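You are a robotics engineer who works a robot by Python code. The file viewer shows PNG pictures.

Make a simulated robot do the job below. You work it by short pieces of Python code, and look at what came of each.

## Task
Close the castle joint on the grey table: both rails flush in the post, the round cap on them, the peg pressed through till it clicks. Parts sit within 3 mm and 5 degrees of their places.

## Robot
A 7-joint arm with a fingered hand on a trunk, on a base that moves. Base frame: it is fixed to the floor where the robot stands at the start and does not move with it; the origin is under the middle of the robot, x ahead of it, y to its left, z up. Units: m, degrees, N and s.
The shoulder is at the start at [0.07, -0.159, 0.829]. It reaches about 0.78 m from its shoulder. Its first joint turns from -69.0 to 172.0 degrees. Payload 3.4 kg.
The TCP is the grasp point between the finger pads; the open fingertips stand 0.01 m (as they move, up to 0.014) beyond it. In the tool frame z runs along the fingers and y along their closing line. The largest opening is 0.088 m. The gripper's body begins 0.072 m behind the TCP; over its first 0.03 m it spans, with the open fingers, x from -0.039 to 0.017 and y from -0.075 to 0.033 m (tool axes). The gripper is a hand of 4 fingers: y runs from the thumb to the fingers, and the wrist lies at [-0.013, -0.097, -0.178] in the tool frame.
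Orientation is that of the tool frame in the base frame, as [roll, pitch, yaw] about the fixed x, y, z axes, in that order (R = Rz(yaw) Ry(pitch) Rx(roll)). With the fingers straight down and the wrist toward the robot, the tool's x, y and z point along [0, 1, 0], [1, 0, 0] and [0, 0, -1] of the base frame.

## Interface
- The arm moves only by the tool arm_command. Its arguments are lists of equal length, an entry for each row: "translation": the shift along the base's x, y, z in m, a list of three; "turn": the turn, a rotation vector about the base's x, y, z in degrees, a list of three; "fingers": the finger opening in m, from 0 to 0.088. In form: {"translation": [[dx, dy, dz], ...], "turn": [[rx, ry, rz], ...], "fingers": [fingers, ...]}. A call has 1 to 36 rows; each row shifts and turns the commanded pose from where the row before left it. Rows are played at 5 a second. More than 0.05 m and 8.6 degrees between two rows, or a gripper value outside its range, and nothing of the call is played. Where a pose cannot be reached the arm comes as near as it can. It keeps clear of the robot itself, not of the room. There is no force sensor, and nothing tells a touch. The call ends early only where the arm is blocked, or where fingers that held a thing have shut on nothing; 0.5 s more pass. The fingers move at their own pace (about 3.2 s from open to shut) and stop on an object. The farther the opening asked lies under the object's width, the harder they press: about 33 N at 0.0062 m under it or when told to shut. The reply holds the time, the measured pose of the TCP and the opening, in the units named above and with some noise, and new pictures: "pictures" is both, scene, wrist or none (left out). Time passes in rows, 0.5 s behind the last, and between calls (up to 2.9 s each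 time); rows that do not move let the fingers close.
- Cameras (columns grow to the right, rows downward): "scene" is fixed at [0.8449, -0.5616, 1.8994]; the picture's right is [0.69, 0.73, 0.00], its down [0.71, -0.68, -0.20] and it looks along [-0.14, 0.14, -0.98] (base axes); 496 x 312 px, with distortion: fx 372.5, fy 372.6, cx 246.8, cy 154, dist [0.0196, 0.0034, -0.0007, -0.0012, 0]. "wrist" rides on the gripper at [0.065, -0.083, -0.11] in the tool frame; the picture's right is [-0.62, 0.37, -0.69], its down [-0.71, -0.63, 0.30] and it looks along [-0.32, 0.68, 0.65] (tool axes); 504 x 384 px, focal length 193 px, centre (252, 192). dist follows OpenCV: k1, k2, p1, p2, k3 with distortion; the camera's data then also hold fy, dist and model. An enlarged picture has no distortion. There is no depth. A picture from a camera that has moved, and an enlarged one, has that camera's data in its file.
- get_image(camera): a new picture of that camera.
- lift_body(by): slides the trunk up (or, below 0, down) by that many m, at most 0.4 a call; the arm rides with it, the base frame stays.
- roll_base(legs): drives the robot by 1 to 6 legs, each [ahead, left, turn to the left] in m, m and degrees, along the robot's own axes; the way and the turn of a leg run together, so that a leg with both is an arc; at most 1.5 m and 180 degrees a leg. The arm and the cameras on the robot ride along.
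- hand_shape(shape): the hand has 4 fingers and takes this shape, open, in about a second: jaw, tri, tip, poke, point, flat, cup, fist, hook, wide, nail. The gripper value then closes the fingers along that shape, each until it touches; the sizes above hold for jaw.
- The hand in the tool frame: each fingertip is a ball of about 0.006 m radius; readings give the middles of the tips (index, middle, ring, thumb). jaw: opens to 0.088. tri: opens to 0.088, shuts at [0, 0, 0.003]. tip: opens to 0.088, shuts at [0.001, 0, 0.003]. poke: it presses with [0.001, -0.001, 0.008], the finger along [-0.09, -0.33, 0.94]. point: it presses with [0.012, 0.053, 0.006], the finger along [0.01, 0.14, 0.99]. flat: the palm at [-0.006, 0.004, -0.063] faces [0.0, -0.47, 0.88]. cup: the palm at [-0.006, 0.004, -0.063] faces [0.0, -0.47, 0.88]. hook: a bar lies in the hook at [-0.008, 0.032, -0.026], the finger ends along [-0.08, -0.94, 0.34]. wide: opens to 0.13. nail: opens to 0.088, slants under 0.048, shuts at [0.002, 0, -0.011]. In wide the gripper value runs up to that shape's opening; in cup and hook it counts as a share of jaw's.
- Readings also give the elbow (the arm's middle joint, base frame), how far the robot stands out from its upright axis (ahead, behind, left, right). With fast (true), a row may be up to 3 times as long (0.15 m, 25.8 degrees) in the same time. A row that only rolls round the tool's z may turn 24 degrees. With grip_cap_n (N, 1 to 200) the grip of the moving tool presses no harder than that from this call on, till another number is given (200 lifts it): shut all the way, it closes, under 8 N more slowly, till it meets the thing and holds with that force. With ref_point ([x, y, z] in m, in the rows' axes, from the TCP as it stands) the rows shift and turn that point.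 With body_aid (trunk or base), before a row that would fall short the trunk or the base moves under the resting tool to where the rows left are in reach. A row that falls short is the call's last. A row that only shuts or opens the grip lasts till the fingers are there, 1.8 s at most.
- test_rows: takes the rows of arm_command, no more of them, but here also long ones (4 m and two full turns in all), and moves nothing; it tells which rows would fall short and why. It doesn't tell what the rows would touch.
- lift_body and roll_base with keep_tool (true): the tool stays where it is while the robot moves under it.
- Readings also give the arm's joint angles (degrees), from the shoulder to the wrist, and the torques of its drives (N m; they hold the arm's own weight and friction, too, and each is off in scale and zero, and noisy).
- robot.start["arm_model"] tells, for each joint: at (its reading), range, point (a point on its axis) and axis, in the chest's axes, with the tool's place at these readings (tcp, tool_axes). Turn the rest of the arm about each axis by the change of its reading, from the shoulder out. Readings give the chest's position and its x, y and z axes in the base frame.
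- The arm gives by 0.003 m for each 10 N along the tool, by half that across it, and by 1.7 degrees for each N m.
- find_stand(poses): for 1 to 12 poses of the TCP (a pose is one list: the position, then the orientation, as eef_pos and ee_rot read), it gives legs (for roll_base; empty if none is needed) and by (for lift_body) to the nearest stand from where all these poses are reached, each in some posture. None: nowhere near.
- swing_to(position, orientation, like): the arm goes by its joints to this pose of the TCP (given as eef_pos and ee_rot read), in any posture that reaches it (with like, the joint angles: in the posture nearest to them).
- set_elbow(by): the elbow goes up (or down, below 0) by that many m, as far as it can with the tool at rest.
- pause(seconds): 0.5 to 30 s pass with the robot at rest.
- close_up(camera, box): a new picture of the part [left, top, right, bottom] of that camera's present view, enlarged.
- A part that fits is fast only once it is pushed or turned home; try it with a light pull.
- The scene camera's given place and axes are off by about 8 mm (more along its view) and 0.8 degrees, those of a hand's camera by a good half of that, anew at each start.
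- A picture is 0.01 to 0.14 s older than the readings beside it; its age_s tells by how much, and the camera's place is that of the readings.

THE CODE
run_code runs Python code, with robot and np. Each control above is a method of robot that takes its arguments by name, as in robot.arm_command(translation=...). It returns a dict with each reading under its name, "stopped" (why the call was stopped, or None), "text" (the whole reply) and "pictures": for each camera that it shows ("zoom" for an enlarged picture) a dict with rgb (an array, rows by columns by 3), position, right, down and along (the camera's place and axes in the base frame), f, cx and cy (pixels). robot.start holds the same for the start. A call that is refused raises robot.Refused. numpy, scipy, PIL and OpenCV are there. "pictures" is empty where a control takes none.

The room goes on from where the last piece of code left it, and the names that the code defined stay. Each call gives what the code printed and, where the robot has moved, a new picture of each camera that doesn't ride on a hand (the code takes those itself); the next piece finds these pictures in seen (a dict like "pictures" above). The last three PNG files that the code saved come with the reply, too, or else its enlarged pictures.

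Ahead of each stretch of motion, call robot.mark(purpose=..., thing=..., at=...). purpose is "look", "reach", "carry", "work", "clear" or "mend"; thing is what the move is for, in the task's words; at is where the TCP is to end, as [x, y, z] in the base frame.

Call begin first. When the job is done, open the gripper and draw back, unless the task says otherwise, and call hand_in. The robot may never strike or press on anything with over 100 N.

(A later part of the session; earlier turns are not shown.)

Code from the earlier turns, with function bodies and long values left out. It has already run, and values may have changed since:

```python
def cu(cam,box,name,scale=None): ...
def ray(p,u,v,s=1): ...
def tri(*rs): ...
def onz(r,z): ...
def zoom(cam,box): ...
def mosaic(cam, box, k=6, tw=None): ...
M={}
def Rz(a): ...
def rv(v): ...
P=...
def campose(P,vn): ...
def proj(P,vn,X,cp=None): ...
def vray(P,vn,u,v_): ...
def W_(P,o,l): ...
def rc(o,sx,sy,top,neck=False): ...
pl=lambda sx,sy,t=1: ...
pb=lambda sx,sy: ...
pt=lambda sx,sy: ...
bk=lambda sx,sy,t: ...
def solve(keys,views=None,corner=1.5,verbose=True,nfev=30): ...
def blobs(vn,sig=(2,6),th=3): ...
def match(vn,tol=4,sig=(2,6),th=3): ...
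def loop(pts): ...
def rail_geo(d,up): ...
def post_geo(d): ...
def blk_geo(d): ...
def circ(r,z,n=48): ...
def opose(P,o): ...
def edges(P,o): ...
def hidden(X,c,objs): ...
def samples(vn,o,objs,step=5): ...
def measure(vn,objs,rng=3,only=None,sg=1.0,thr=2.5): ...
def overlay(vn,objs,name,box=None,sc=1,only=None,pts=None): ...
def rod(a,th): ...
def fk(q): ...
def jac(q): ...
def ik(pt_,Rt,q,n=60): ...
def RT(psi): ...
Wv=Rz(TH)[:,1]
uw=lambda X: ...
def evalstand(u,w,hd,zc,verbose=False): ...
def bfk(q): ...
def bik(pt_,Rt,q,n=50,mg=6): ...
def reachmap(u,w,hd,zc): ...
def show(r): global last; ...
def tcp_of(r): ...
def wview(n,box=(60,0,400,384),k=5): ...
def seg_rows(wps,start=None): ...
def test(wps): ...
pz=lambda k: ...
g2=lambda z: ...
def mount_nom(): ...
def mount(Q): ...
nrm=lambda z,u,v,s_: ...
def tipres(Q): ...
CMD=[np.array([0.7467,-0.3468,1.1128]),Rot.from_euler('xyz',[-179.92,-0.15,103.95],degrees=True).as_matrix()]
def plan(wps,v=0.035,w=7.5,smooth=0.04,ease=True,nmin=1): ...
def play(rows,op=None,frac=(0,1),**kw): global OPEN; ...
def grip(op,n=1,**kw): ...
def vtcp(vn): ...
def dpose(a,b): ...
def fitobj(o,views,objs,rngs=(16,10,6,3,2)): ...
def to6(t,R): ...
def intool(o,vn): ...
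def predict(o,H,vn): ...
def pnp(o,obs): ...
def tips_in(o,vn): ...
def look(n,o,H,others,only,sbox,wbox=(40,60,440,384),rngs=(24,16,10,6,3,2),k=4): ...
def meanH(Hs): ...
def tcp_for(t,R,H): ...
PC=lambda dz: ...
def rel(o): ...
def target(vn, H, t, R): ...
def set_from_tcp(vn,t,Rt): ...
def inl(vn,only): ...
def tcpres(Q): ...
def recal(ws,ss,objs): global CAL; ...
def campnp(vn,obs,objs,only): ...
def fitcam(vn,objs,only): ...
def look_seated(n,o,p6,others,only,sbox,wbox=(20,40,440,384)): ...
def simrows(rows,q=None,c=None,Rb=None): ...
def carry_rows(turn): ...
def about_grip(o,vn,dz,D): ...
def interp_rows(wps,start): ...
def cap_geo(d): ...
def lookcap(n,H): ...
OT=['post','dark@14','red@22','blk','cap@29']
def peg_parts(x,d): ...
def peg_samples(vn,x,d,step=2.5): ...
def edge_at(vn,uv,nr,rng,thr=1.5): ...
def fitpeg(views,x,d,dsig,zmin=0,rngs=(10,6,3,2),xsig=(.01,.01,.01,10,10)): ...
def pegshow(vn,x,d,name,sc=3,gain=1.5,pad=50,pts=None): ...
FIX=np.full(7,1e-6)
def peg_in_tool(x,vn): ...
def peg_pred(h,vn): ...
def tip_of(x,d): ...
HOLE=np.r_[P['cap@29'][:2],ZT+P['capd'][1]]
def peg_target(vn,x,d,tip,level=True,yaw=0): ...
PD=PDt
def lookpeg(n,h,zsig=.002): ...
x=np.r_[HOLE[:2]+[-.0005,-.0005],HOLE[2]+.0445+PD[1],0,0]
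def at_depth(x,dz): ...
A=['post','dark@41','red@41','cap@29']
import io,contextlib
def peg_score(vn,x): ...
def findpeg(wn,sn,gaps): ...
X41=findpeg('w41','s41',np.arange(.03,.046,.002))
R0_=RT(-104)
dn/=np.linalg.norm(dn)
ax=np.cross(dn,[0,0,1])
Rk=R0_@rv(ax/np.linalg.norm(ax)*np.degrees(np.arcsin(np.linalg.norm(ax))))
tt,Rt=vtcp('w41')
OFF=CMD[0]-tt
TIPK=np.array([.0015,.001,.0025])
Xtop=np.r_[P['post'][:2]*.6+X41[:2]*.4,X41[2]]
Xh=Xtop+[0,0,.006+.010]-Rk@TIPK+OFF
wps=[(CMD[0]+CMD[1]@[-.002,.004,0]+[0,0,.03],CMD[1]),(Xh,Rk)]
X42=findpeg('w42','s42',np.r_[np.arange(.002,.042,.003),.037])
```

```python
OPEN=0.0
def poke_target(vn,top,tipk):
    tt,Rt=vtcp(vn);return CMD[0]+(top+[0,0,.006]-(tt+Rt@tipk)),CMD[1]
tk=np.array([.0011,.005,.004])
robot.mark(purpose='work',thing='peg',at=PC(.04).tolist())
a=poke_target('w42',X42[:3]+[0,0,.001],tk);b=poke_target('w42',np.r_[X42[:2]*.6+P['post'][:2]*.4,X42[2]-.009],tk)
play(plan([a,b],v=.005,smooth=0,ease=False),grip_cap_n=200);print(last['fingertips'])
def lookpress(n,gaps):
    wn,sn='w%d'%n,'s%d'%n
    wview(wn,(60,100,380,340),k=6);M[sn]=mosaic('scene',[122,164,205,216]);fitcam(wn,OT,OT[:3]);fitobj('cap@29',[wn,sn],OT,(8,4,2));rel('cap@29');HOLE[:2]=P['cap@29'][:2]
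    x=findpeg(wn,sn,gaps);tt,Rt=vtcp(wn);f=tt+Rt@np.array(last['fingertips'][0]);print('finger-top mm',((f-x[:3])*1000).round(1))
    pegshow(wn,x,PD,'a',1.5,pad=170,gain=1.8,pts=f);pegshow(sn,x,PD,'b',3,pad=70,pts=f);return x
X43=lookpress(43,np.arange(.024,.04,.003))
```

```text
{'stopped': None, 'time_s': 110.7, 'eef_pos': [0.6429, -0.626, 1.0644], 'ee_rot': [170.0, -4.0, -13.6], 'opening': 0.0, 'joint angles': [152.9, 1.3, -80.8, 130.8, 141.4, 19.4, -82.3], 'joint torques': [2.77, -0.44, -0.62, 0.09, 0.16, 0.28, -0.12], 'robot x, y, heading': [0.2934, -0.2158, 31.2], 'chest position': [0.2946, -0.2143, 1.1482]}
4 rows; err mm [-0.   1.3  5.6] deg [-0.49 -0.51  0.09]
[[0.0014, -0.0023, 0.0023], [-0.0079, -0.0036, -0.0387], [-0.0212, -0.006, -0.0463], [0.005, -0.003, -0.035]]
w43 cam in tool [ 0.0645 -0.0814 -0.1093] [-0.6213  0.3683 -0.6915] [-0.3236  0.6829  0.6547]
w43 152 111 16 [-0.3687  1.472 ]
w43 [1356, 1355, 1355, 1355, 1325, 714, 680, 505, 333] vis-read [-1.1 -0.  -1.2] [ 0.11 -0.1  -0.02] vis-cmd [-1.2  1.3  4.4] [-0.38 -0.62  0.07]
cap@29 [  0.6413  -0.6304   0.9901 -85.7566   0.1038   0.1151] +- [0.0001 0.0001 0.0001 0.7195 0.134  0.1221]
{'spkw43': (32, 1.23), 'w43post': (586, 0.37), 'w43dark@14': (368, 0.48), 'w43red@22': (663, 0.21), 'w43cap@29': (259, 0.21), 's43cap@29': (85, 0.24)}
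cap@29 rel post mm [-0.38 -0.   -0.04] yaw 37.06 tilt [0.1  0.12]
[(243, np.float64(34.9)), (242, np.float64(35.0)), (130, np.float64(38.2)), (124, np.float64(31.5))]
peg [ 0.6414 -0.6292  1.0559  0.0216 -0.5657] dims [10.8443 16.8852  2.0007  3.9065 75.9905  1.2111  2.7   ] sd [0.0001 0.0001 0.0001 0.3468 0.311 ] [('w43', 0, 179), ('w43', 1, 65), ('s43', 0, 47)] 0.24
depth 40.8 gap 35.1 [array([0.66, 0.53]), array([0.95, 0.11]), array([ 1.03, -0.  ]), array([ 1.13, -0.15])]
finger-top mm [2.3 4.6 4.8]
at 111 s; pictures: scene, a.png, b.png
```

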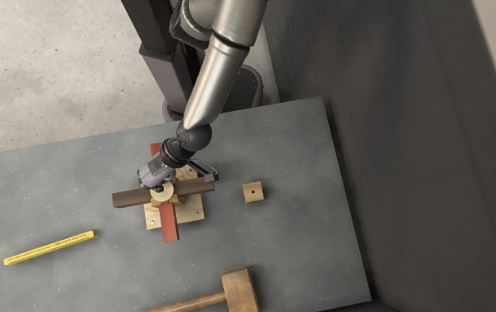

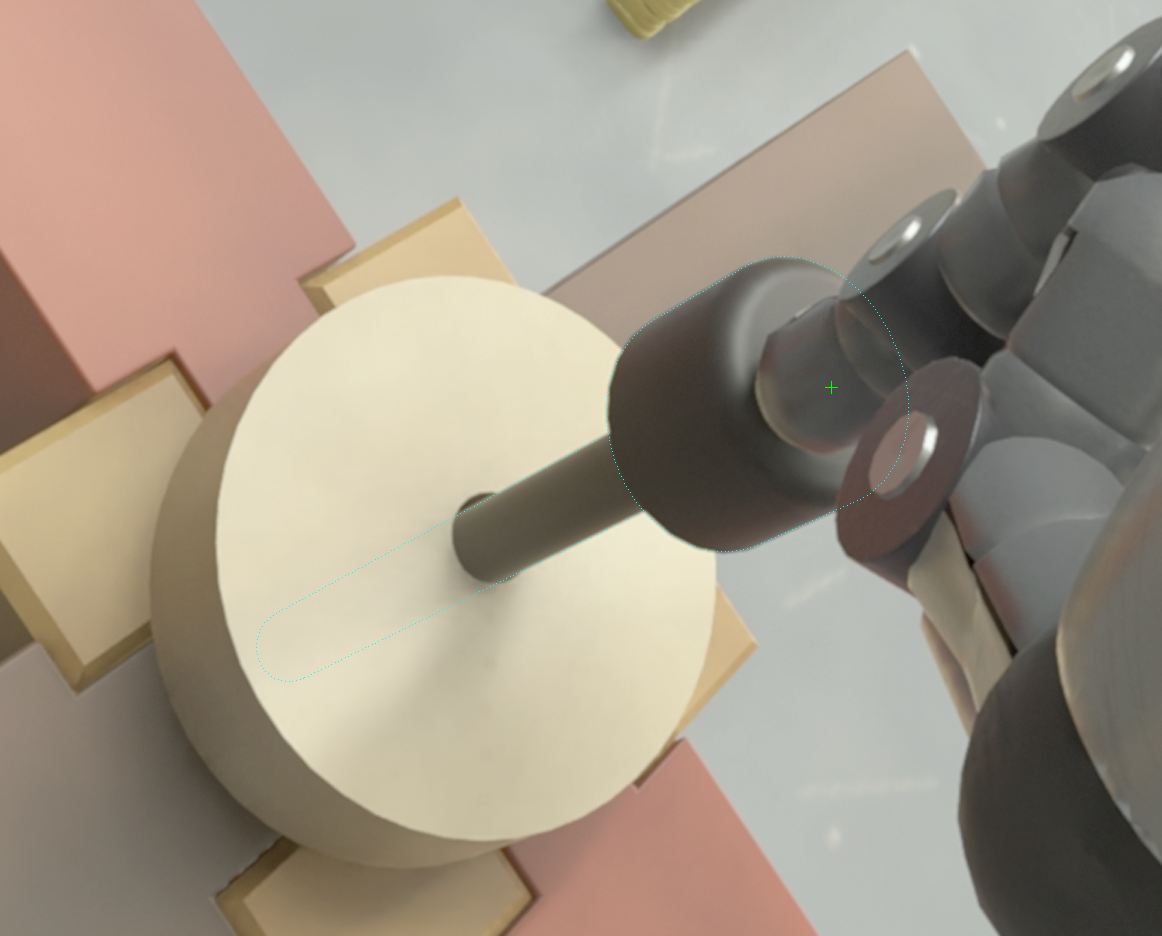

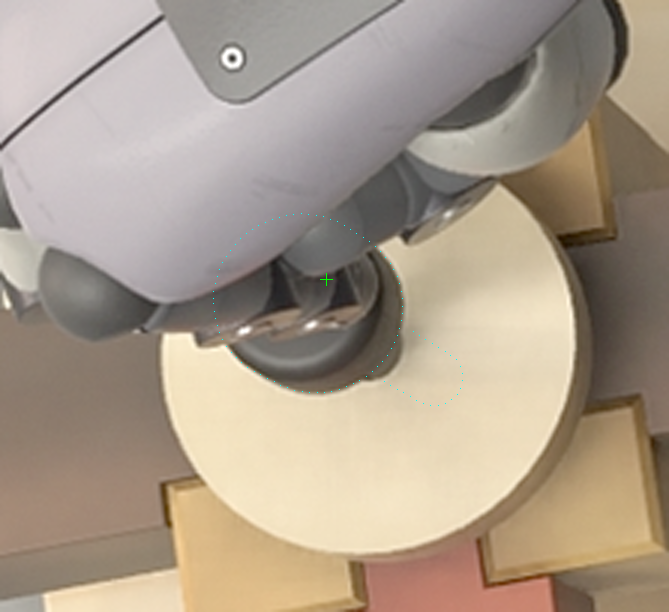

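```python
dn=np.array([-.10,-.29,1.]);dn/=np.linalg.norm(dn);ax=np.cross(dn,[0,0,1]);Rk2=R0_@rv(ax/np.linalg.norm(ax)*np.degrees(np.arcsin(np.linalg.norm(ax))))
OFF=np.array([.0016,-.0015,.0008]);tk=np.array([.0014,0,.0024])
Xn=np.r_[P['post'][:2],1.058+.007]-Rk2@tk+OFF
test([(Xn,Rk2),(Xn-[0,0,.06],Rk2)])
robot.mark(purpose='mend',thing='peg',at=Xn.tolist())
play(plan([(CMD[0]+[0,0,.009],CMD[1]),(Xn,Rk2)],v=.006,w=3.5,smooth=0,ease=False));print(last['fingertips'])
X44=lookpress(44,np.arange(.031,.04,.002))
```

```text
every row is in reach
fingertips at the last pose, as now bent (base frame): [[0.643, -0.631, 1.0], [0.633, -0.616, 1.038], [0.621, -0.608, 1.043], [0.646, -0.62, 1.036]]
{'stopped': None, 'time_s': 112.1, 'eef_pos': [0.6422, -0.6293, 1.0664], 'ee_rot': [163.9, -5.8, -13.0], 'opening': 0.0, 'joint angles': [143.3, -1.5, -81.9, 134.0, 140.8, 12.8, -75.8], 'joint torques': [4.17, -3.8, -2.9, -3.59, -0.14, 0.13, 0.08], 'robot x, y, heading': [0.2933, -0.2158, 31.2], 'chest position': [0.2955, -0.2157, 1.1483]}
4 rows; err mm [ 0.5  1.3 -1.6] deg [-0.   -0.32  0.23]
[[0.002, -0.0001, 0.0027], [-0.0079, -0.0036, -0.0387], [-0.0212, -0.006, -0.0463], [0.005, -0.003, -0.035]]
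w44 cam in tool [ 0.0643 -0.0805 -0.1096] [-0.6189  0.3675 -0.6942] [-0.3252  0.6847  0.6523]
w44 152 111 14 [-0.9542  1.3306]
w44 [1180, 1173, 1173, 1173, 1169, 607, 490, 192, 159] vis-read [-1.   0.  -0.3] [-0.02  0.04  0.11] vis-cmd [-0.5  1.3 -1.9] [-0.02 -0.29  0.34]
cap@29 [   0.6413   -0.6301    0.9901 -100.5455    0.0823    0.1534] +- [0.0001 0.0001 0.0001 0.6108 0.1136 0.1057]
{'spkw44': (28, 1.43), 'w44post': (541, 0.23), 'w44dark@14': (216, 0.57), 'w44red@22': (610, 0.24), 'w44cap@29': (284, 0.25), 's44cap@29': (92, 0.3)}
cap@29 rel post mm [-0.16  0.14 -0.08] yaw 22.27 tilt [0.08 0.15]
[(261, np.float64(35.1)), (258, np.float64(35.1)), (180, np.float64(34.4)), (168, np.float64(37.7))]
peg [ 0.6403 -0.6315  1.0557  1.4565 -1.2633] dims [10.8443 16.8852  2.0007  3.9065 75.9905  1.2111  2.7   ] sd [0.0001 0.0001 0.0001 0.2277 0.1913] [('w44', 0, 180), ('w44', 1, 84), ('s44', 0, 52)] 0.19
depth 41.0 gap 34.9 [array([-1.87,  0.21]), array([-0.14, -0.03]), array([ 0.33, -0.1 ]), array([ 0.93, -0.19])]
finger-top mm [3.  1.1 8. ]
at 112 s; pictures: scene, a.png, b.png
```

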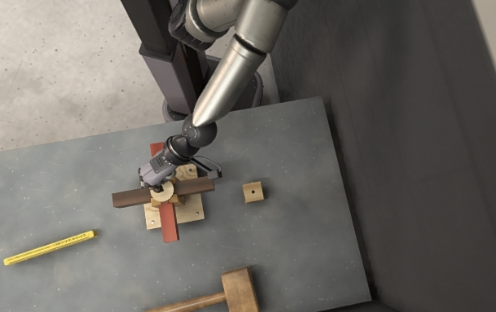

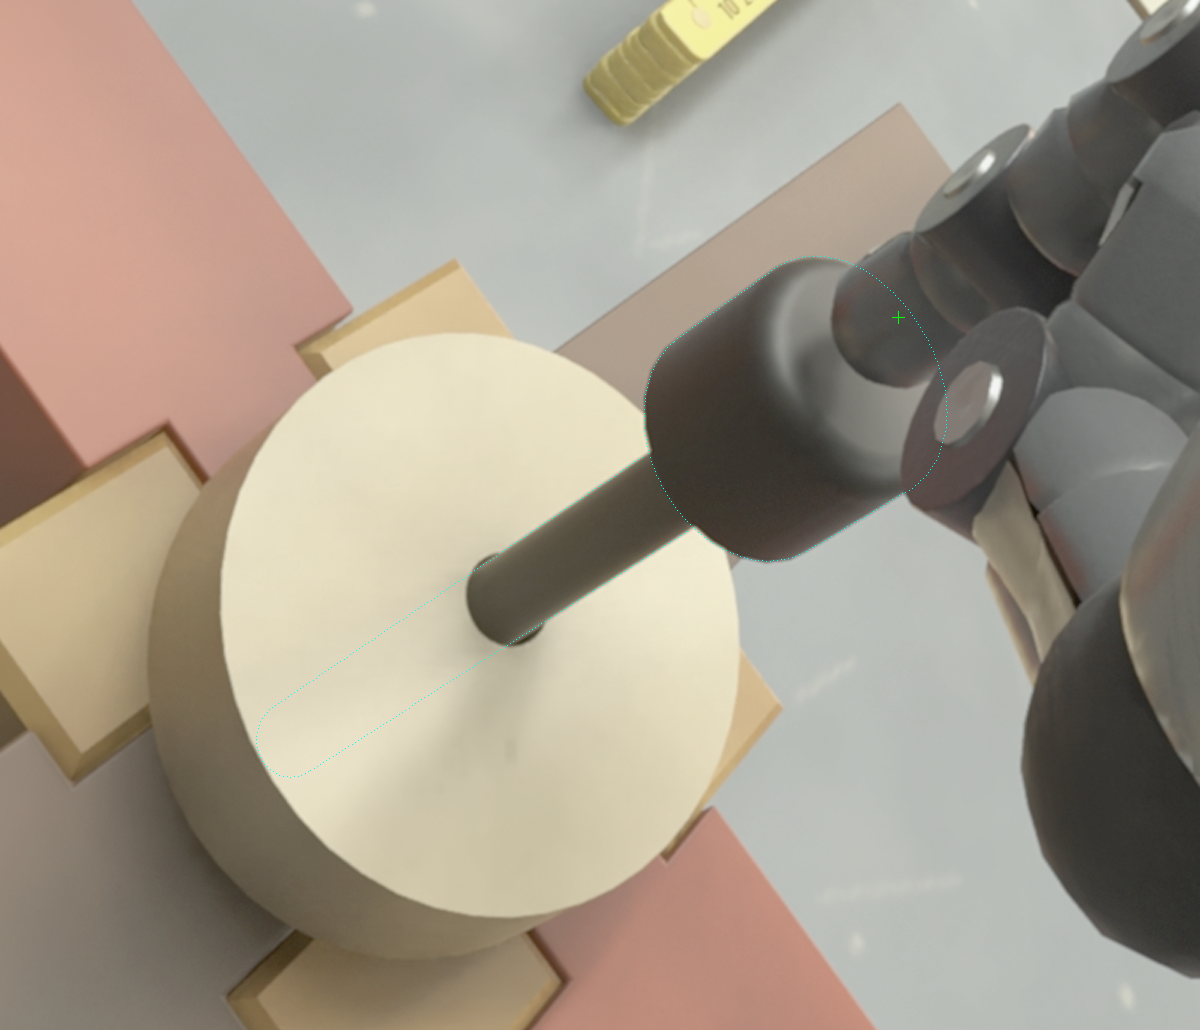

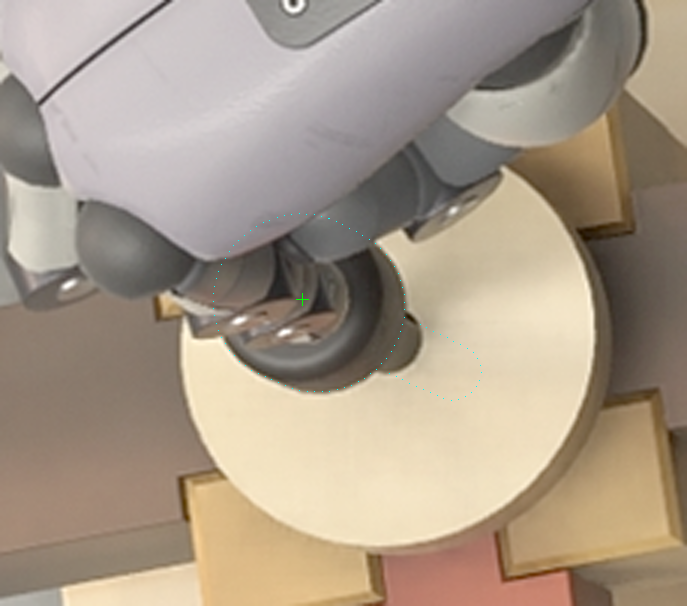

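```python
def press_rows(vn,dz,yaw=0,lat=None,v=.004):
    tt,Rt=vtcp(vn);f=Rt@np.array(last['fingertips'][0]);D=Rz(yaw);l=np.zeros(3) if lat is None else np.r_[lat,0]
    return plan([(CMD[0]+l+[0,0,-.002],CMD[1]),(CMD[0]+l+f-D@f+[0,0,-dz],D@CMD[1])],v=v,smooth=0,ease=False)
robot.mark(purpose='work',thing='peg',at=PC(.038).tolist())
play(press_rows('w44',.018,-3,[-.0018,-.0003]));print(last['fingertips'])
X45=lookpress(45,np.arange(.018,.037,.003))
```

```text
{'stopped': None, 'time_s': 113.5, 'eef_pos': [0.6416, -0.6298, 1.055], 'ee_rot': [163.6, -5.9, -15.8], 'opening': 0.0, 'joint angles': [141.6, 0.6, -80.1, 133.3, 138.0, 14.1, -68.8], 'joint torques': [3.56, -0.25, -0.57, -0.37, 0.09, -0.16, -0.01], 'robot x, y, heading': [0.2933, -0.2159, 31.2], 'chest position': [0.2958, -0.2154, 1.148]}
5 rows; err mm [1.6 0.9 5. ] deg [-0.33 -0.34  0.4 ]
[[0.0024, -0.0011, 0.0019], [-0.0079, -0.0036, -0.0387], [-0.0212, -0.006, -0.0463], [0.005, -0.003, -0.035]]
w45 cam in tool [ 0.0639 -0.0807 -0.1088] [-0.6205  0.3682 -0.6924] [-0.3228  0.6848  0.6533]
w45 152 92 9 [-0.7085  1.5366]
w45 [1277, 1277, 1277, 1277, 1187, 798, 700, 535, 60] vis-read [-1.9 -0.4 -0.3] [-0.02  0.01  0.02] vis-cmd [-0.2  0.6  4.7] [-0.35 -0.33  0.42]
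cap@29 [  0.6412  -0.6303   0.9901 -86.1373   0.1479   0.1431] +- [0.0001 0.0001 0.0001 0.6233 0.1029 0.1064]
{'spkw45': (18, 1.55), 'w45post': (573, 0.31), 'w45dark@14': (317, 0.5), 'w45red@22': (656, 0.2), 'w45cap@29': (276, 0.24), 's45cap@29': (88, 0.23)}
cap@29 rel post mm [-0.34  0.15 -0.07] yaw 36.68 tilt [0.15 0.14]
[(238, np.float64(27.1)), (128, np.float64(31.2)), (123, np.float64(30.0)), (120, np.float64(24.7))]
peg [ 0.6408 -0.631   1.0479  1.5916 -1.3714] dims [10.8443 16.8852  2.0007  3.9065 75.9905  1.2111  2.7   ] sd [0.0001 0.0001 0.0001 0.2244 0.2042] [('w45', 0, 183), ('w45', 1, 57), ('s45', 0, 50)] 0.19
depth 48.8 gap 27.2 [array([-1.17,  0.05]), array([ 0.43, -0.17]), array([ 0.94, -0.24]), array([ 1.59, -0.34])]
finger-top mm [1.5 0.6 4.9]
at 114 s; pictures: scene, a.png, b.png
```

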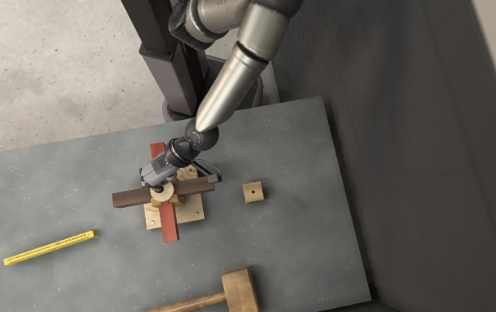

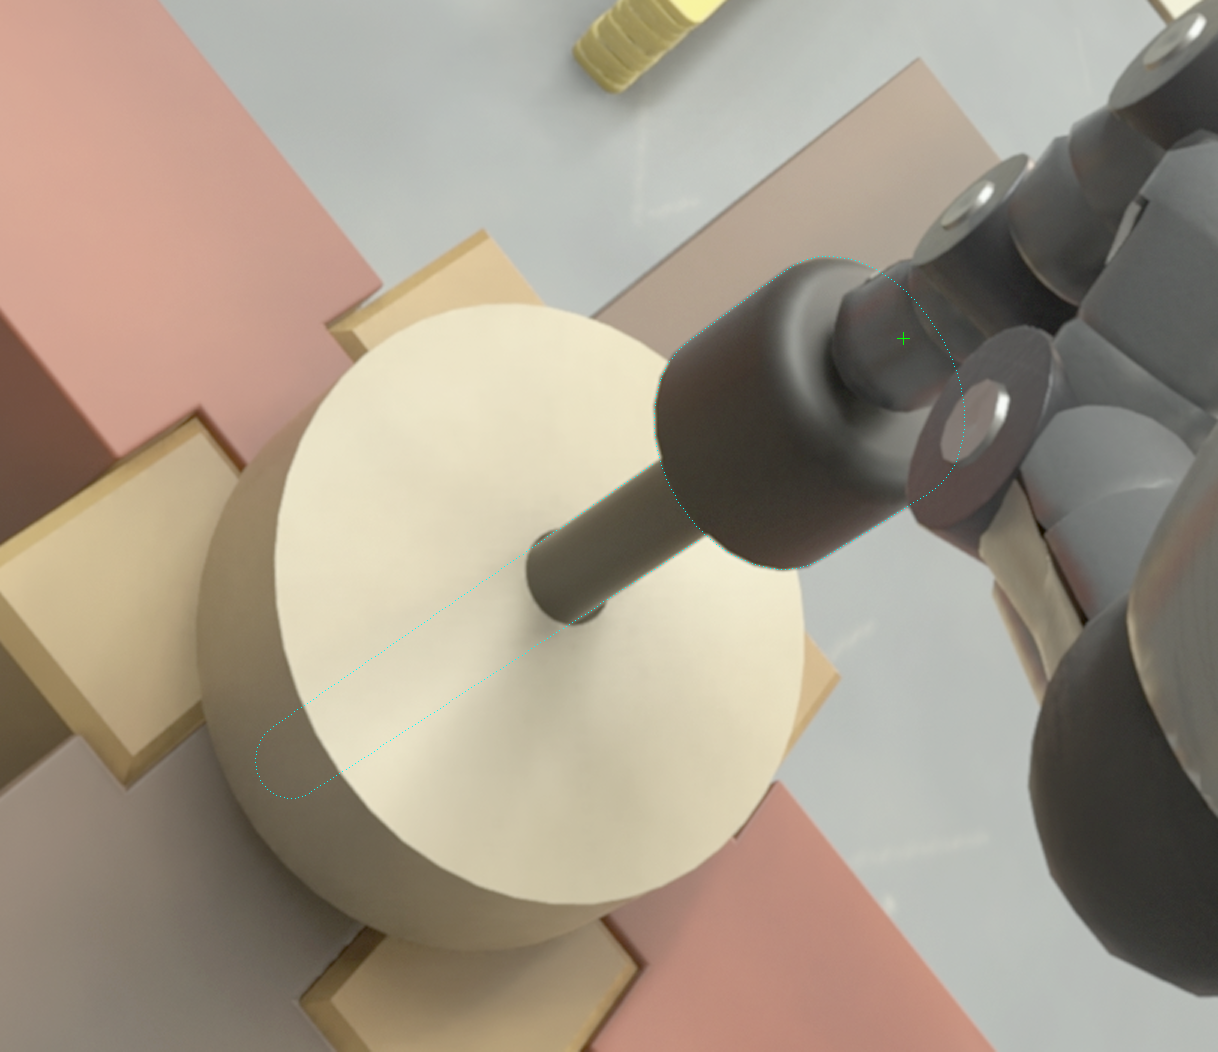

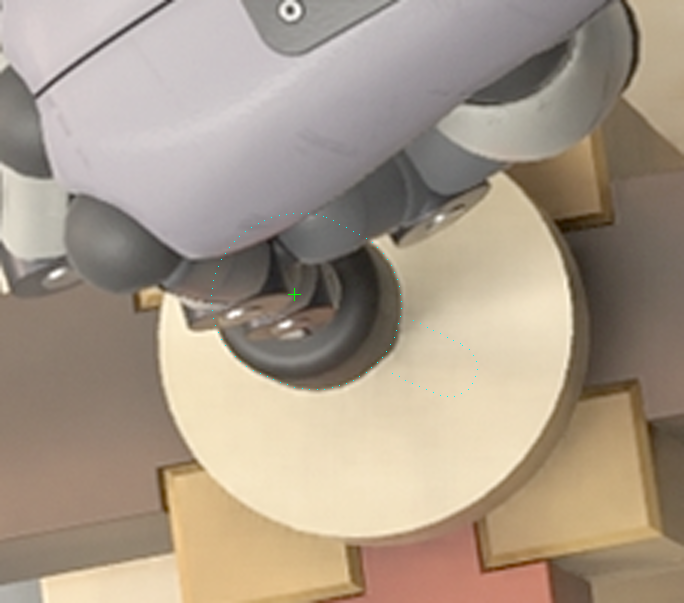

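```python
play(press_rows('w45',.021,-3,Wv[:2]*.001));print(last['fingertips'])
X46=lookpress(46,np.arange(.003,.018,.003))
```

```text
{'stopped': None, 'time_s': 115.3, 'eef_pos': [0.6406, -0.63, 1.0346], 'ee_rot': [163.9, -5.9, -19.1], 'opening': 0.0, 'joint angles': [138.3, 3.5, -77.5, 132.1, 139.9, 15.0, -64.7], 'joint torques': [4.17, -0.22, -0.66, -0.42, 0.1, -0.13, -0.08], 'robot x, y, heading': [0.2933, -0.2158, 31.2], 'chest position': [0.2957, -0.2154, 1.148]}
6 rows; err mm [ 0.1 -0.2  5.6] deg [-0.07 -0.41  0.13]
[[0.0024, -0.0011, 0.0019], [-0.0079, -0.0036, -0.0387], [-0.0212, -0.006, -0.0463], [0.005, -0.003, -0.035]]
w46 cam in tool [ 0.0653 -0.0805 -0.1083] [-0.6196  0.3674 -0.6936] [-0.3256  0.6838  0.6531]
w46 152 85 6 [-0.8538  1.4949]
w46 [1375, 1374, 1374, 1374, 829, 651, 604, 368, 205] vis-read [-0.7 -0.4 -0.6] [-0.01  0.04 -0.03] vis-cmd [-0.6 -0.6  5. ] [-0.07 -0.38  0.1 ]
cap@29 [  0.6412  -0.6303   0.9901 -82.1318   0.2749   0.0827] +- [0.0001 0.0001 0.0001 0.6558 0.0926 0.097 ]
{'spkw46': (12, 1.5), 'w46post': (602, 0.28), 'w46dark@14': (335, 0.38), 'w46red@22': (723, 0.2), 'w46cap@29': (274, 0.26), 's46cap@29': (76, 0.22)}
cap@29 rel post mm [-0.34  0.13 -0.1 ] yaw 40.68 tilt [0.27 0.08]
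[(162, np.float64(6.5)), (162, np.float64(6.6)), (77, np.float64(3.6)), (70, np.float64(10.4))]
peg [ 0.6409 -0.631   1.0273  1.0947 -1.285 ] dims [10.8443 16.8852  2.0007  3.9066 75.9905  1.2111  2.7   ] sd [0.0001 0.0001 0.0001 0.3483 0.3693] [('w46', 0, 166), ('s46', 0, 56)] 0.25
depth 69.4 gap 6.6 [array([-1.12,  0.02]), array([-0.46, -0.18]), array([-0.06, -0.3 ]), array([ 0.45, -0.45])]
finger-top mm [1.6 0.3 4.7]
at 115 s; pictures: scene, a.png, b.png
```

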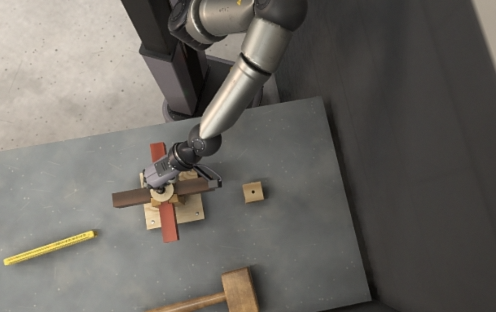

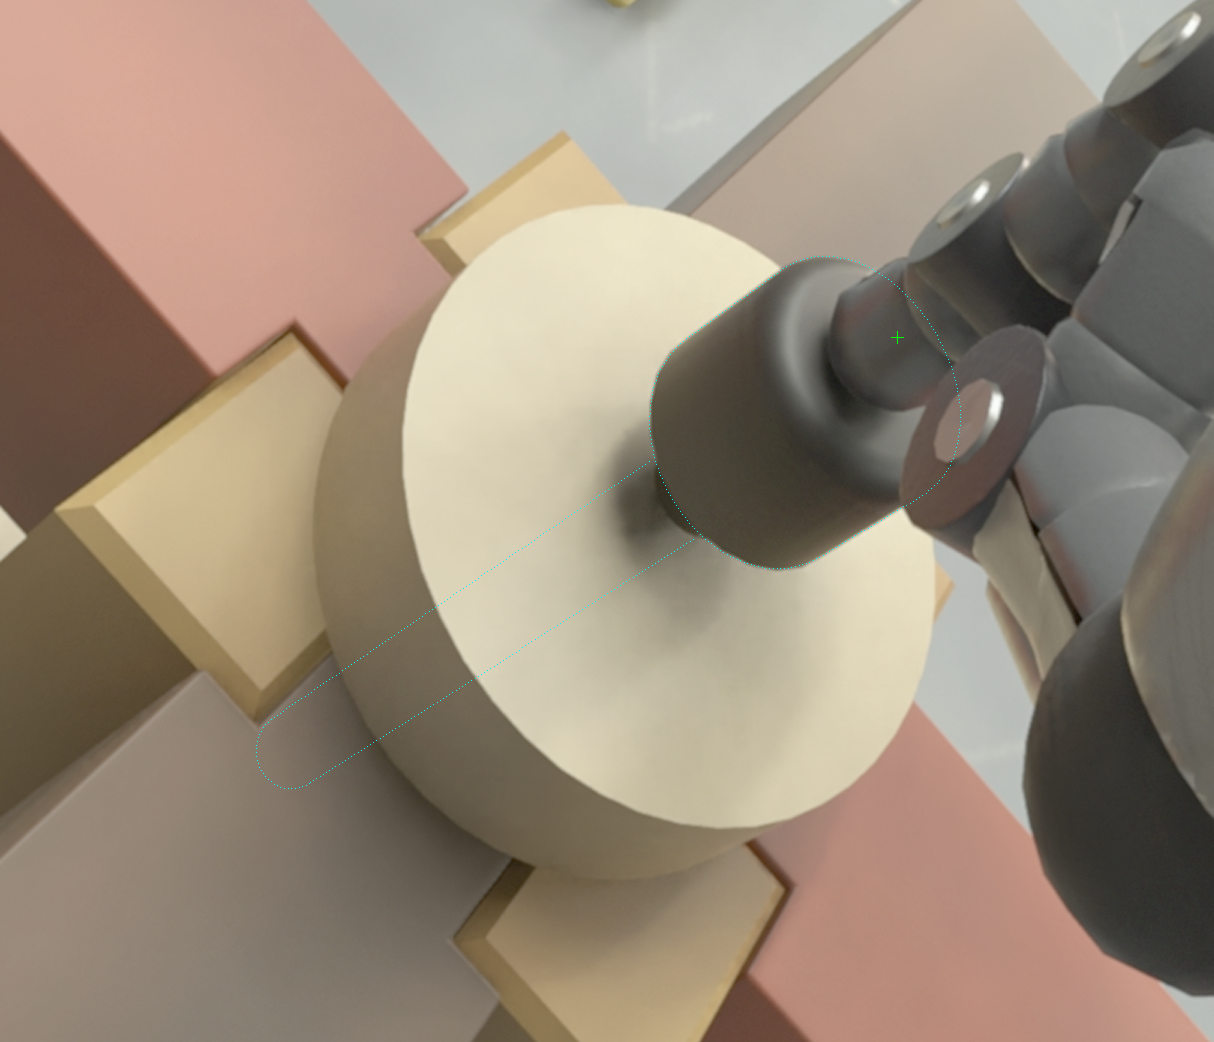

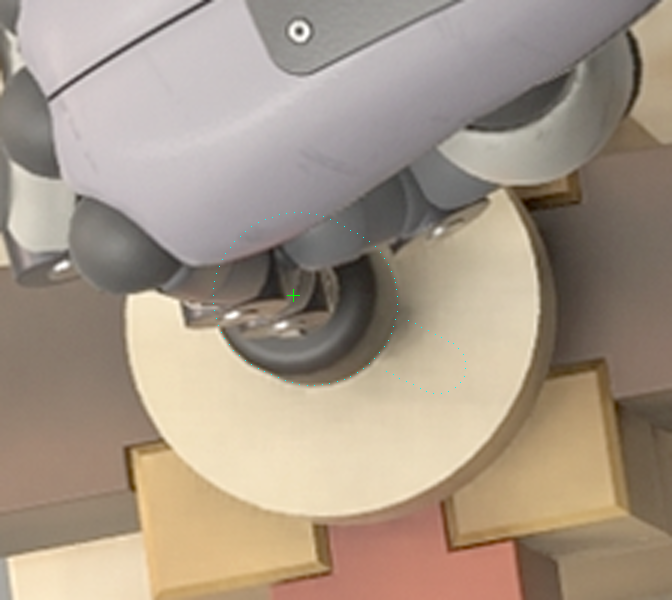

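```python
play(press_rows('w46',.0128,0,None,v=.003));print(last['fingertips'])
X47=lookpress(47,np.arange(-.001,.007,.002))
```

```text
{'stopped': None, 'time_s': 116.8, 'eef_pos': [0.6411, -0.6255, 1.0261], 'ee_rot': [163.1, -6.3, -18.9], 'opening': 0.0, 'joint angles': [135.3, 3.6, -76.4, 132.8, 140.1, 12.9, -62.2], 'joint torques': [3.9, 4.1, 2.35, 4.06, 0.32, -0.08, -0.37], 'robot x, y, heading': [0.2934, -0.2158, 31.2], 'chest position': [0.2955, -0.2128, 1.1472]}
5 rows; err mm [0.6 4.3 9.9] deg [-0.95 -0.53  0.25]
[[0.0011, 0.0025, 0.0027], [-0.0079, -0.0036, -0.0387], [-0.0212, -0.006, -0.0463], [0.005, -0.003, -0.035]]
w47 cam in tool [ 0.0647 -0.0804 -0.1104] [-0.6181  0.3691 -0.694 ] [-0.3234  0.6853  0.6525]
w47 152 83 5 [-0.8097  1.706 ]
w47 [1376, 1376, 1375, 1329, 746, 640, 319, 313, 264] vis-read [-0.2 -0.7 -0.2] [ 0.19 -0.06  0.04] vis-cmd [0.3 3.5 9.7] [-0.76 -0.59  0.28]
cap@29 [  0.6413  -0.6303   0.9901 -67.7328   0.351    0.0521] +- [0.0001 0.0001 0.0001 0.6857 0.1039 0.1015]
{'spkw47': (10, 1.83), 'w47post': (604, 0.3), 'w47dark@14': (349, 0.38), 'w47red@22': (730, 0.19), 'w47cap@29': (230, 0.28), 's47cap@29': (83, 0.18)}
cap@29 rel post mm [-0.3   0.13 -0.08] yaw -34.92 tilt [0.35 0.05]
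[(93, np.float64(-1.3)), (93, np.float64(-1.2)), (69, np.float64(1.7)), (69, np.float64(1.8))]
peg [ 0.6402 -0.6307  1.0193 -0.2054 -0.1592] dims [10.8443 16.8852  2.0006  3.9066 75.9905  1.2111  2.7   ] sd [0.0001 0.0001 0.0001 0.4651 0.4309] [('w47', 0, 86), ('s47', 0, 27)] 0.18
depth 77.5 gap -1.5 [array([-1.24,  0.73]), array([-1.27,  0.67]), array([-1.29,  0.61]), array([-1.32,  0.53])]
finger-top mm [0.8 1.1 4.8]
at 117 s; pictures: scene, a.png, b.png
```

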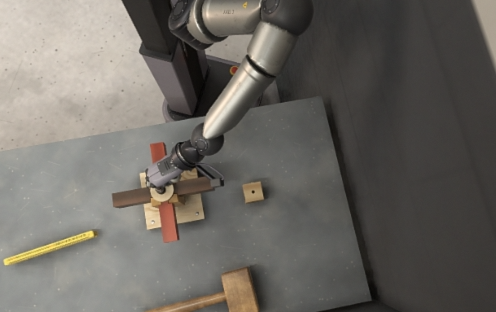

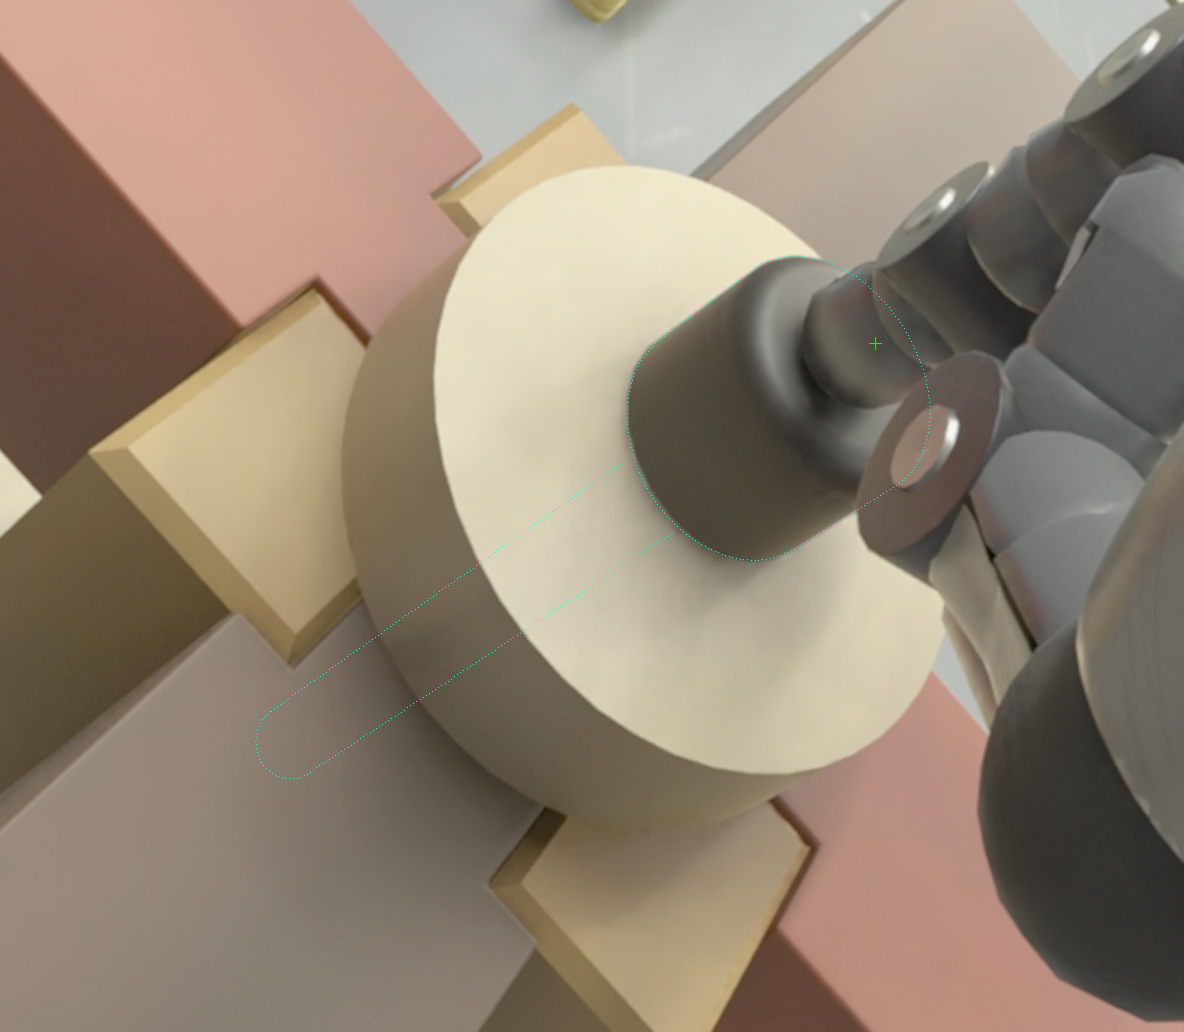

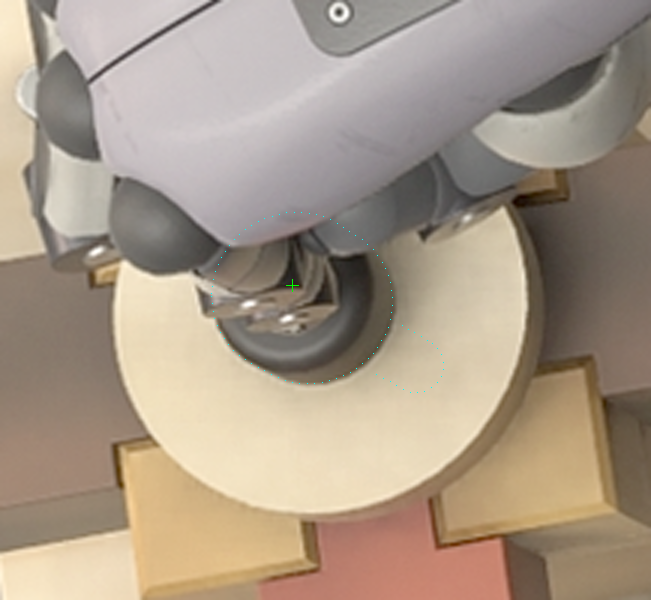

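```python
Rp=RT(-110);OFF=np.array([.0012,-.0008,.0008]);Xg=np.r_[P['post'][:2]*.5+X47[:2]*.5,HOLE[2]+.0125]-Rp[:,1]*.0005
robot.mark(purpose='reach',thing='peg',at=Xg.tolist())
play(plan([(CMD[0]+[0,0,.018],CMD[1]),(Xg+[0,0,.021]+OFF,Rp)],v=.012,w=6,smooth=0,ease=False))
show(robot.hand_shape(shape='tri'));OPEN=0.088
play(plan([(Xg+OFF,Rp)],v=.005),0.036,frac=(-.5,1));print(last['fingertips'])
X48=lookpress(48,np.arange(-.001,.004,.002));tt,Rt=vtcp('w48');print('grip err',Rt.T@(Xg-tt)*1000)
```

```text
{'stopped': None, 'time_s': 118.4, 'eef_pos': [0.6409, -0.6296, 1.0393], 'ee_rot': [180.0, 0.0, -20.0], 'opening': 0.0, 'joint angles': [166.5, 11.0, -78.2, 123.7, 137.0, 33.2, -80.8], 'joint torques': [1.53, -6.06, -0.98, -3.9, -0.21, 0.07, 0.12], 'robot x, y, heading': [0.2933, -0.2158, 31.2], 'chest position': [0.2964, -0.2156, 1.1497]}
5 rows; err mm [-1.3  1.1  1.1] deg [ 0.  0. -0.]
{'stopped': None, 'time_s': 119.3, 'eef_pos': [0.641, -0.6297, 1.0393], 'ee_rot': [179.9, -0.1, -20.0], 'opening': 0.0808, 'joint angles': [166.5, 11.0, -78.2, 123.7, 137.0, 33.1, -80.7], 'joint torques': [0.96, -6.31, -0.99, -3.99, -0.25, 0.05, 0.16], 'robot x, y, heading': [0.2934, -0.2158, 31.2], 'chest position': [0.2963, -0.2156, 1.1497]}
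{'stopped': None, 'time_s': 121.3, 'eef_pos': [0.6407, -0.6299, 1.0176], 'ee_rot': [179.9, -0.1, -20.0], 'opening': 0.032, 'joint angles': [163.6, 13.6, -77.7, 124.5, 135.8, 29.3, -77.3], 'joint torques': [1.49, -5.77, -1.16, -3.7, -0.24, 0.06, 0.07], 'robot x, y, heading': [0.2933, -0.2158, 31.2], 'chest position': [0.2963, -0.2156, 1.1497]}
6 rows; err mm [-1.5  0.8  0.4] deg [-0.13 -0.06 -0.  ]
[[0.007, 0.0197, 0.0033], [-0.0073, 0.021, 0.0035], [-0.0205, -0.006, -0.0474], [0.0011, -0.0179, 0.0023]]
w48 cam in tool [ 0.0647 -0.0815 -0.11  ] [-0.6194  0.37   -0.6924] [-0.3231  0.6837  0.6544]
w48 152 101 6 [-0.7871  1.2098]
w48 [1481, 1481, 1481, 1481, 1481, 857, 650, 211, 170] vis-read [-0.5  0.1 -0.5] [ 0.19 -0.12  0.14] vis-cmd [-2.   0.9 -0.1] [ 0.06 -0.18  0.14]
cap@29 [  0.6411  -0.6303   0.9899 -65.4585   0.3275  -0.0254] +- [0.0001 0.     0.0001 1.3094 0.0861 0.1185]
{'spkw48': (12, 1.47), 'w48post': (643, 0.35), 'w48dark@14': (375, 0.23), 'w48red@22': (707, 0.22), 'w48cap@29': (251, 0.19), 's48cap@29': (61, 0.45)}
cap@29 rel post mm [-0.36  0.21 -0.32] yaw -32.64 tilt [ 0.33 -0.03]
[(136, np.float64(-1.5)), (131, np.float64(-1.4)), (55, np.float64(3.4))]
peg [ 0.6409 -0.6303  1.0195 -0.2355  0.5224] dims [10.8442 16.8852  2.0006  3.9066 75.9905  1.2111  2.7   ] sd [0.0001 0.0001 0.0001 0.3087 0.4854] [('w48', 0, 132), ('s48', 0, 26)] 0.27
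depth 77.2 gap -1.3 [array([-0.5,  0.4]), array([-0.63,  0.48]), array([-0.75,  0.56]), array([-0.9 ,  0.66])]
finger-top mm [ -0.8 -20.5  -5.8]
grip err [ 0.7886 -0.197   0.673 ]
at 121 s; pictures: scene, a.png, b.png
```

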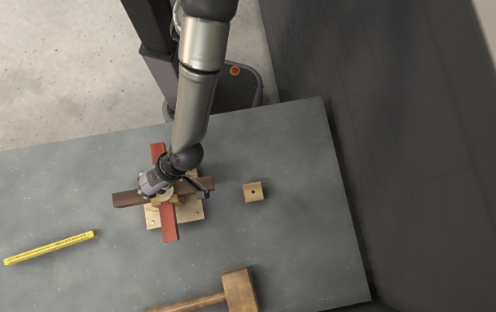

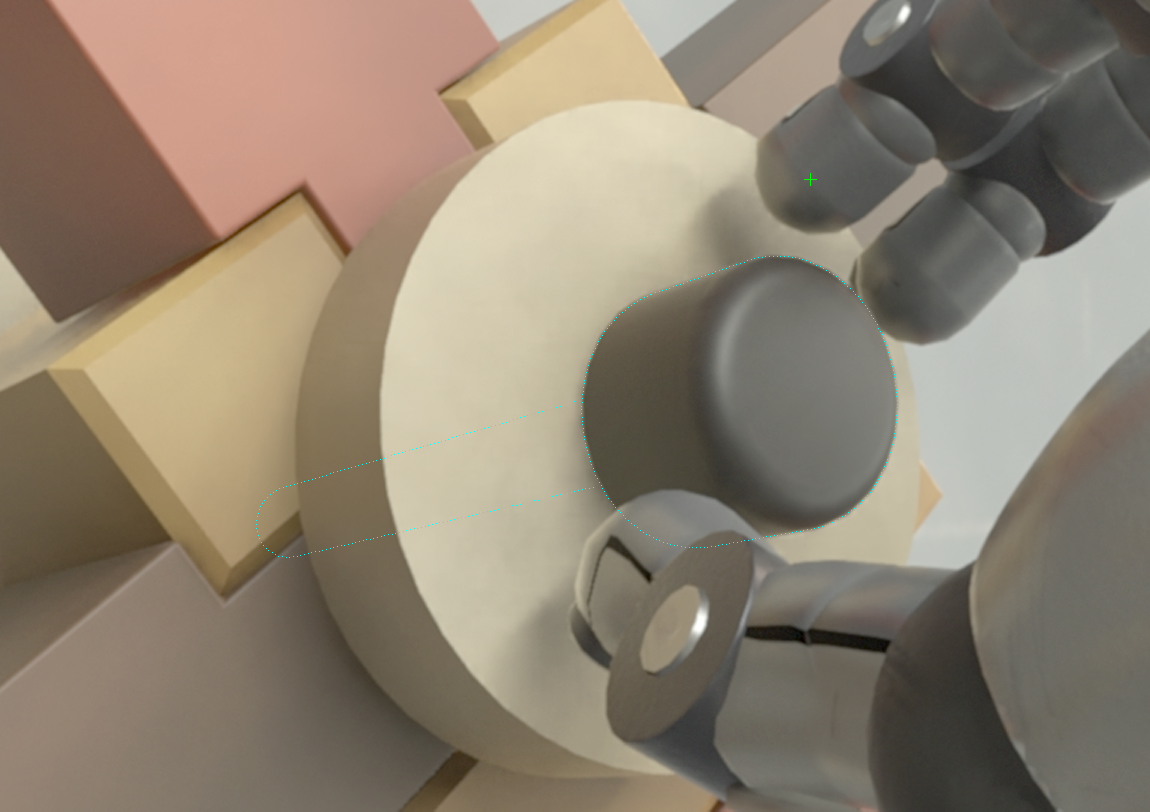

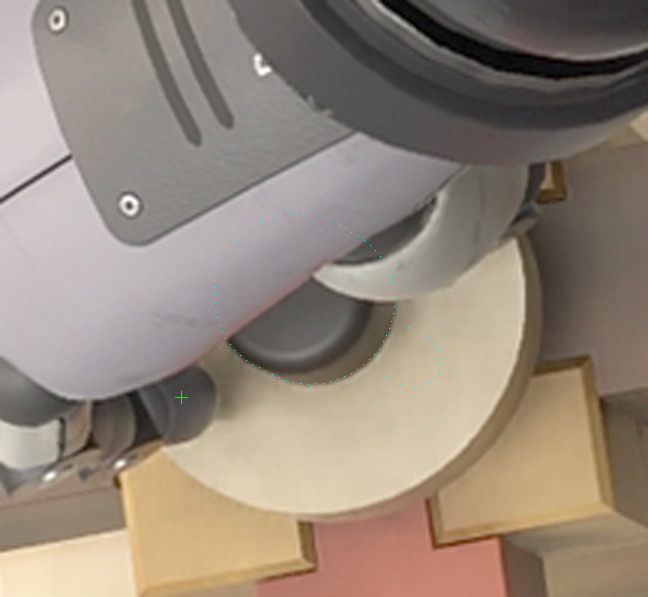

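```python
print(CMD, OPEN)
show(last)
lookpress(48,np.arange(-.001,.006,.002))
```

```text
[array([ 0.6422, -0.6307,  1.0172]), array([[ 0.9397, -0.342 , -0.    ],
       [-0.342 , -0.9397, -0.    ],
       [ 0.    ,  0.    , -1.    ]])] 0.036
{'stopped': None, 'time_s': 121.3, 'eef_pos': [0.6407, -0.6299, 1.0176], 'ee_rot': [179.9, -0.1, -20.0], 'opening': 0.032, 'joint angles': [163.6, 13.6, -77.7, 124.5, 135.8, 29.3, -77.3], 'joint torques': [1.49, -5.77, -1.16, -3.7, -0.24, 0.06, 0.07], 'robot x, y, heading': [0.2933, -0.2158, 31.2], 'chest position': [0.2963, -0.2156, 1.1497]}
w48 cam in tool [ 0.0647 -0.0815 -0.11  ] [-0.6194  0.37   -0.6924] [-0.3231  0.6837  0.6544]
w48 152 95 6 [-0.709   1.2115]
w48 [1486, 1486, 1486, 1486, 1486, 857, 647, 211, 186] vis-read [-0.5  0.1 -0.5] [ 0.19 -0.12  0.14] vis-cmd [-2.   0.9 -0.1] [ 0.06 -0.18  0.14]
cap@29 [  0.6411  -0.6303   0.9899 -69.1528   0.3089   0.0141] +- [0.0001 0.     0.0001 1.2974 0.0878 0.1199]
{'spkw48': (12, 1.34), 'w48post': (642, 0.36), 'w48dark@14': (379, 0.23), 'w48red@22': (711, 0.22), 'w48cap@29': (250, 0.19), 's48cap@29': (57, 0.42)}
cap@29 rel post mm [-0.35  0.21 -0.3 ] yaw -36.34 tilt [0.31 0.01]
[(133, np.float64(-1.4)), (133, np.float64(-1.4)), (57, np.float64(3.4)), (55, np.float64(3.2))]
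peg [ 0.641  -0.6303  1.0196  0.0991  0.7912] dims [10.8443 16.8852  2.0006  3.9066 75.9905  1.2111  2.7   ] sd [0.0001 0.0001 0.0001 0.3155 0.4863] [('w48', 0, 129), ('s48', 0, 25)] 0.26
depth 77.2 gap -1.2 [array([-0.46,  0.33]), array([-0.55,  0.52]), array([-0.64,  0.7 ]), array([-0.74,  0.93])]
finger-top mm [ -0.9 -20.5  -5.8]
at 121 s; pictures: a.png, b.png
```

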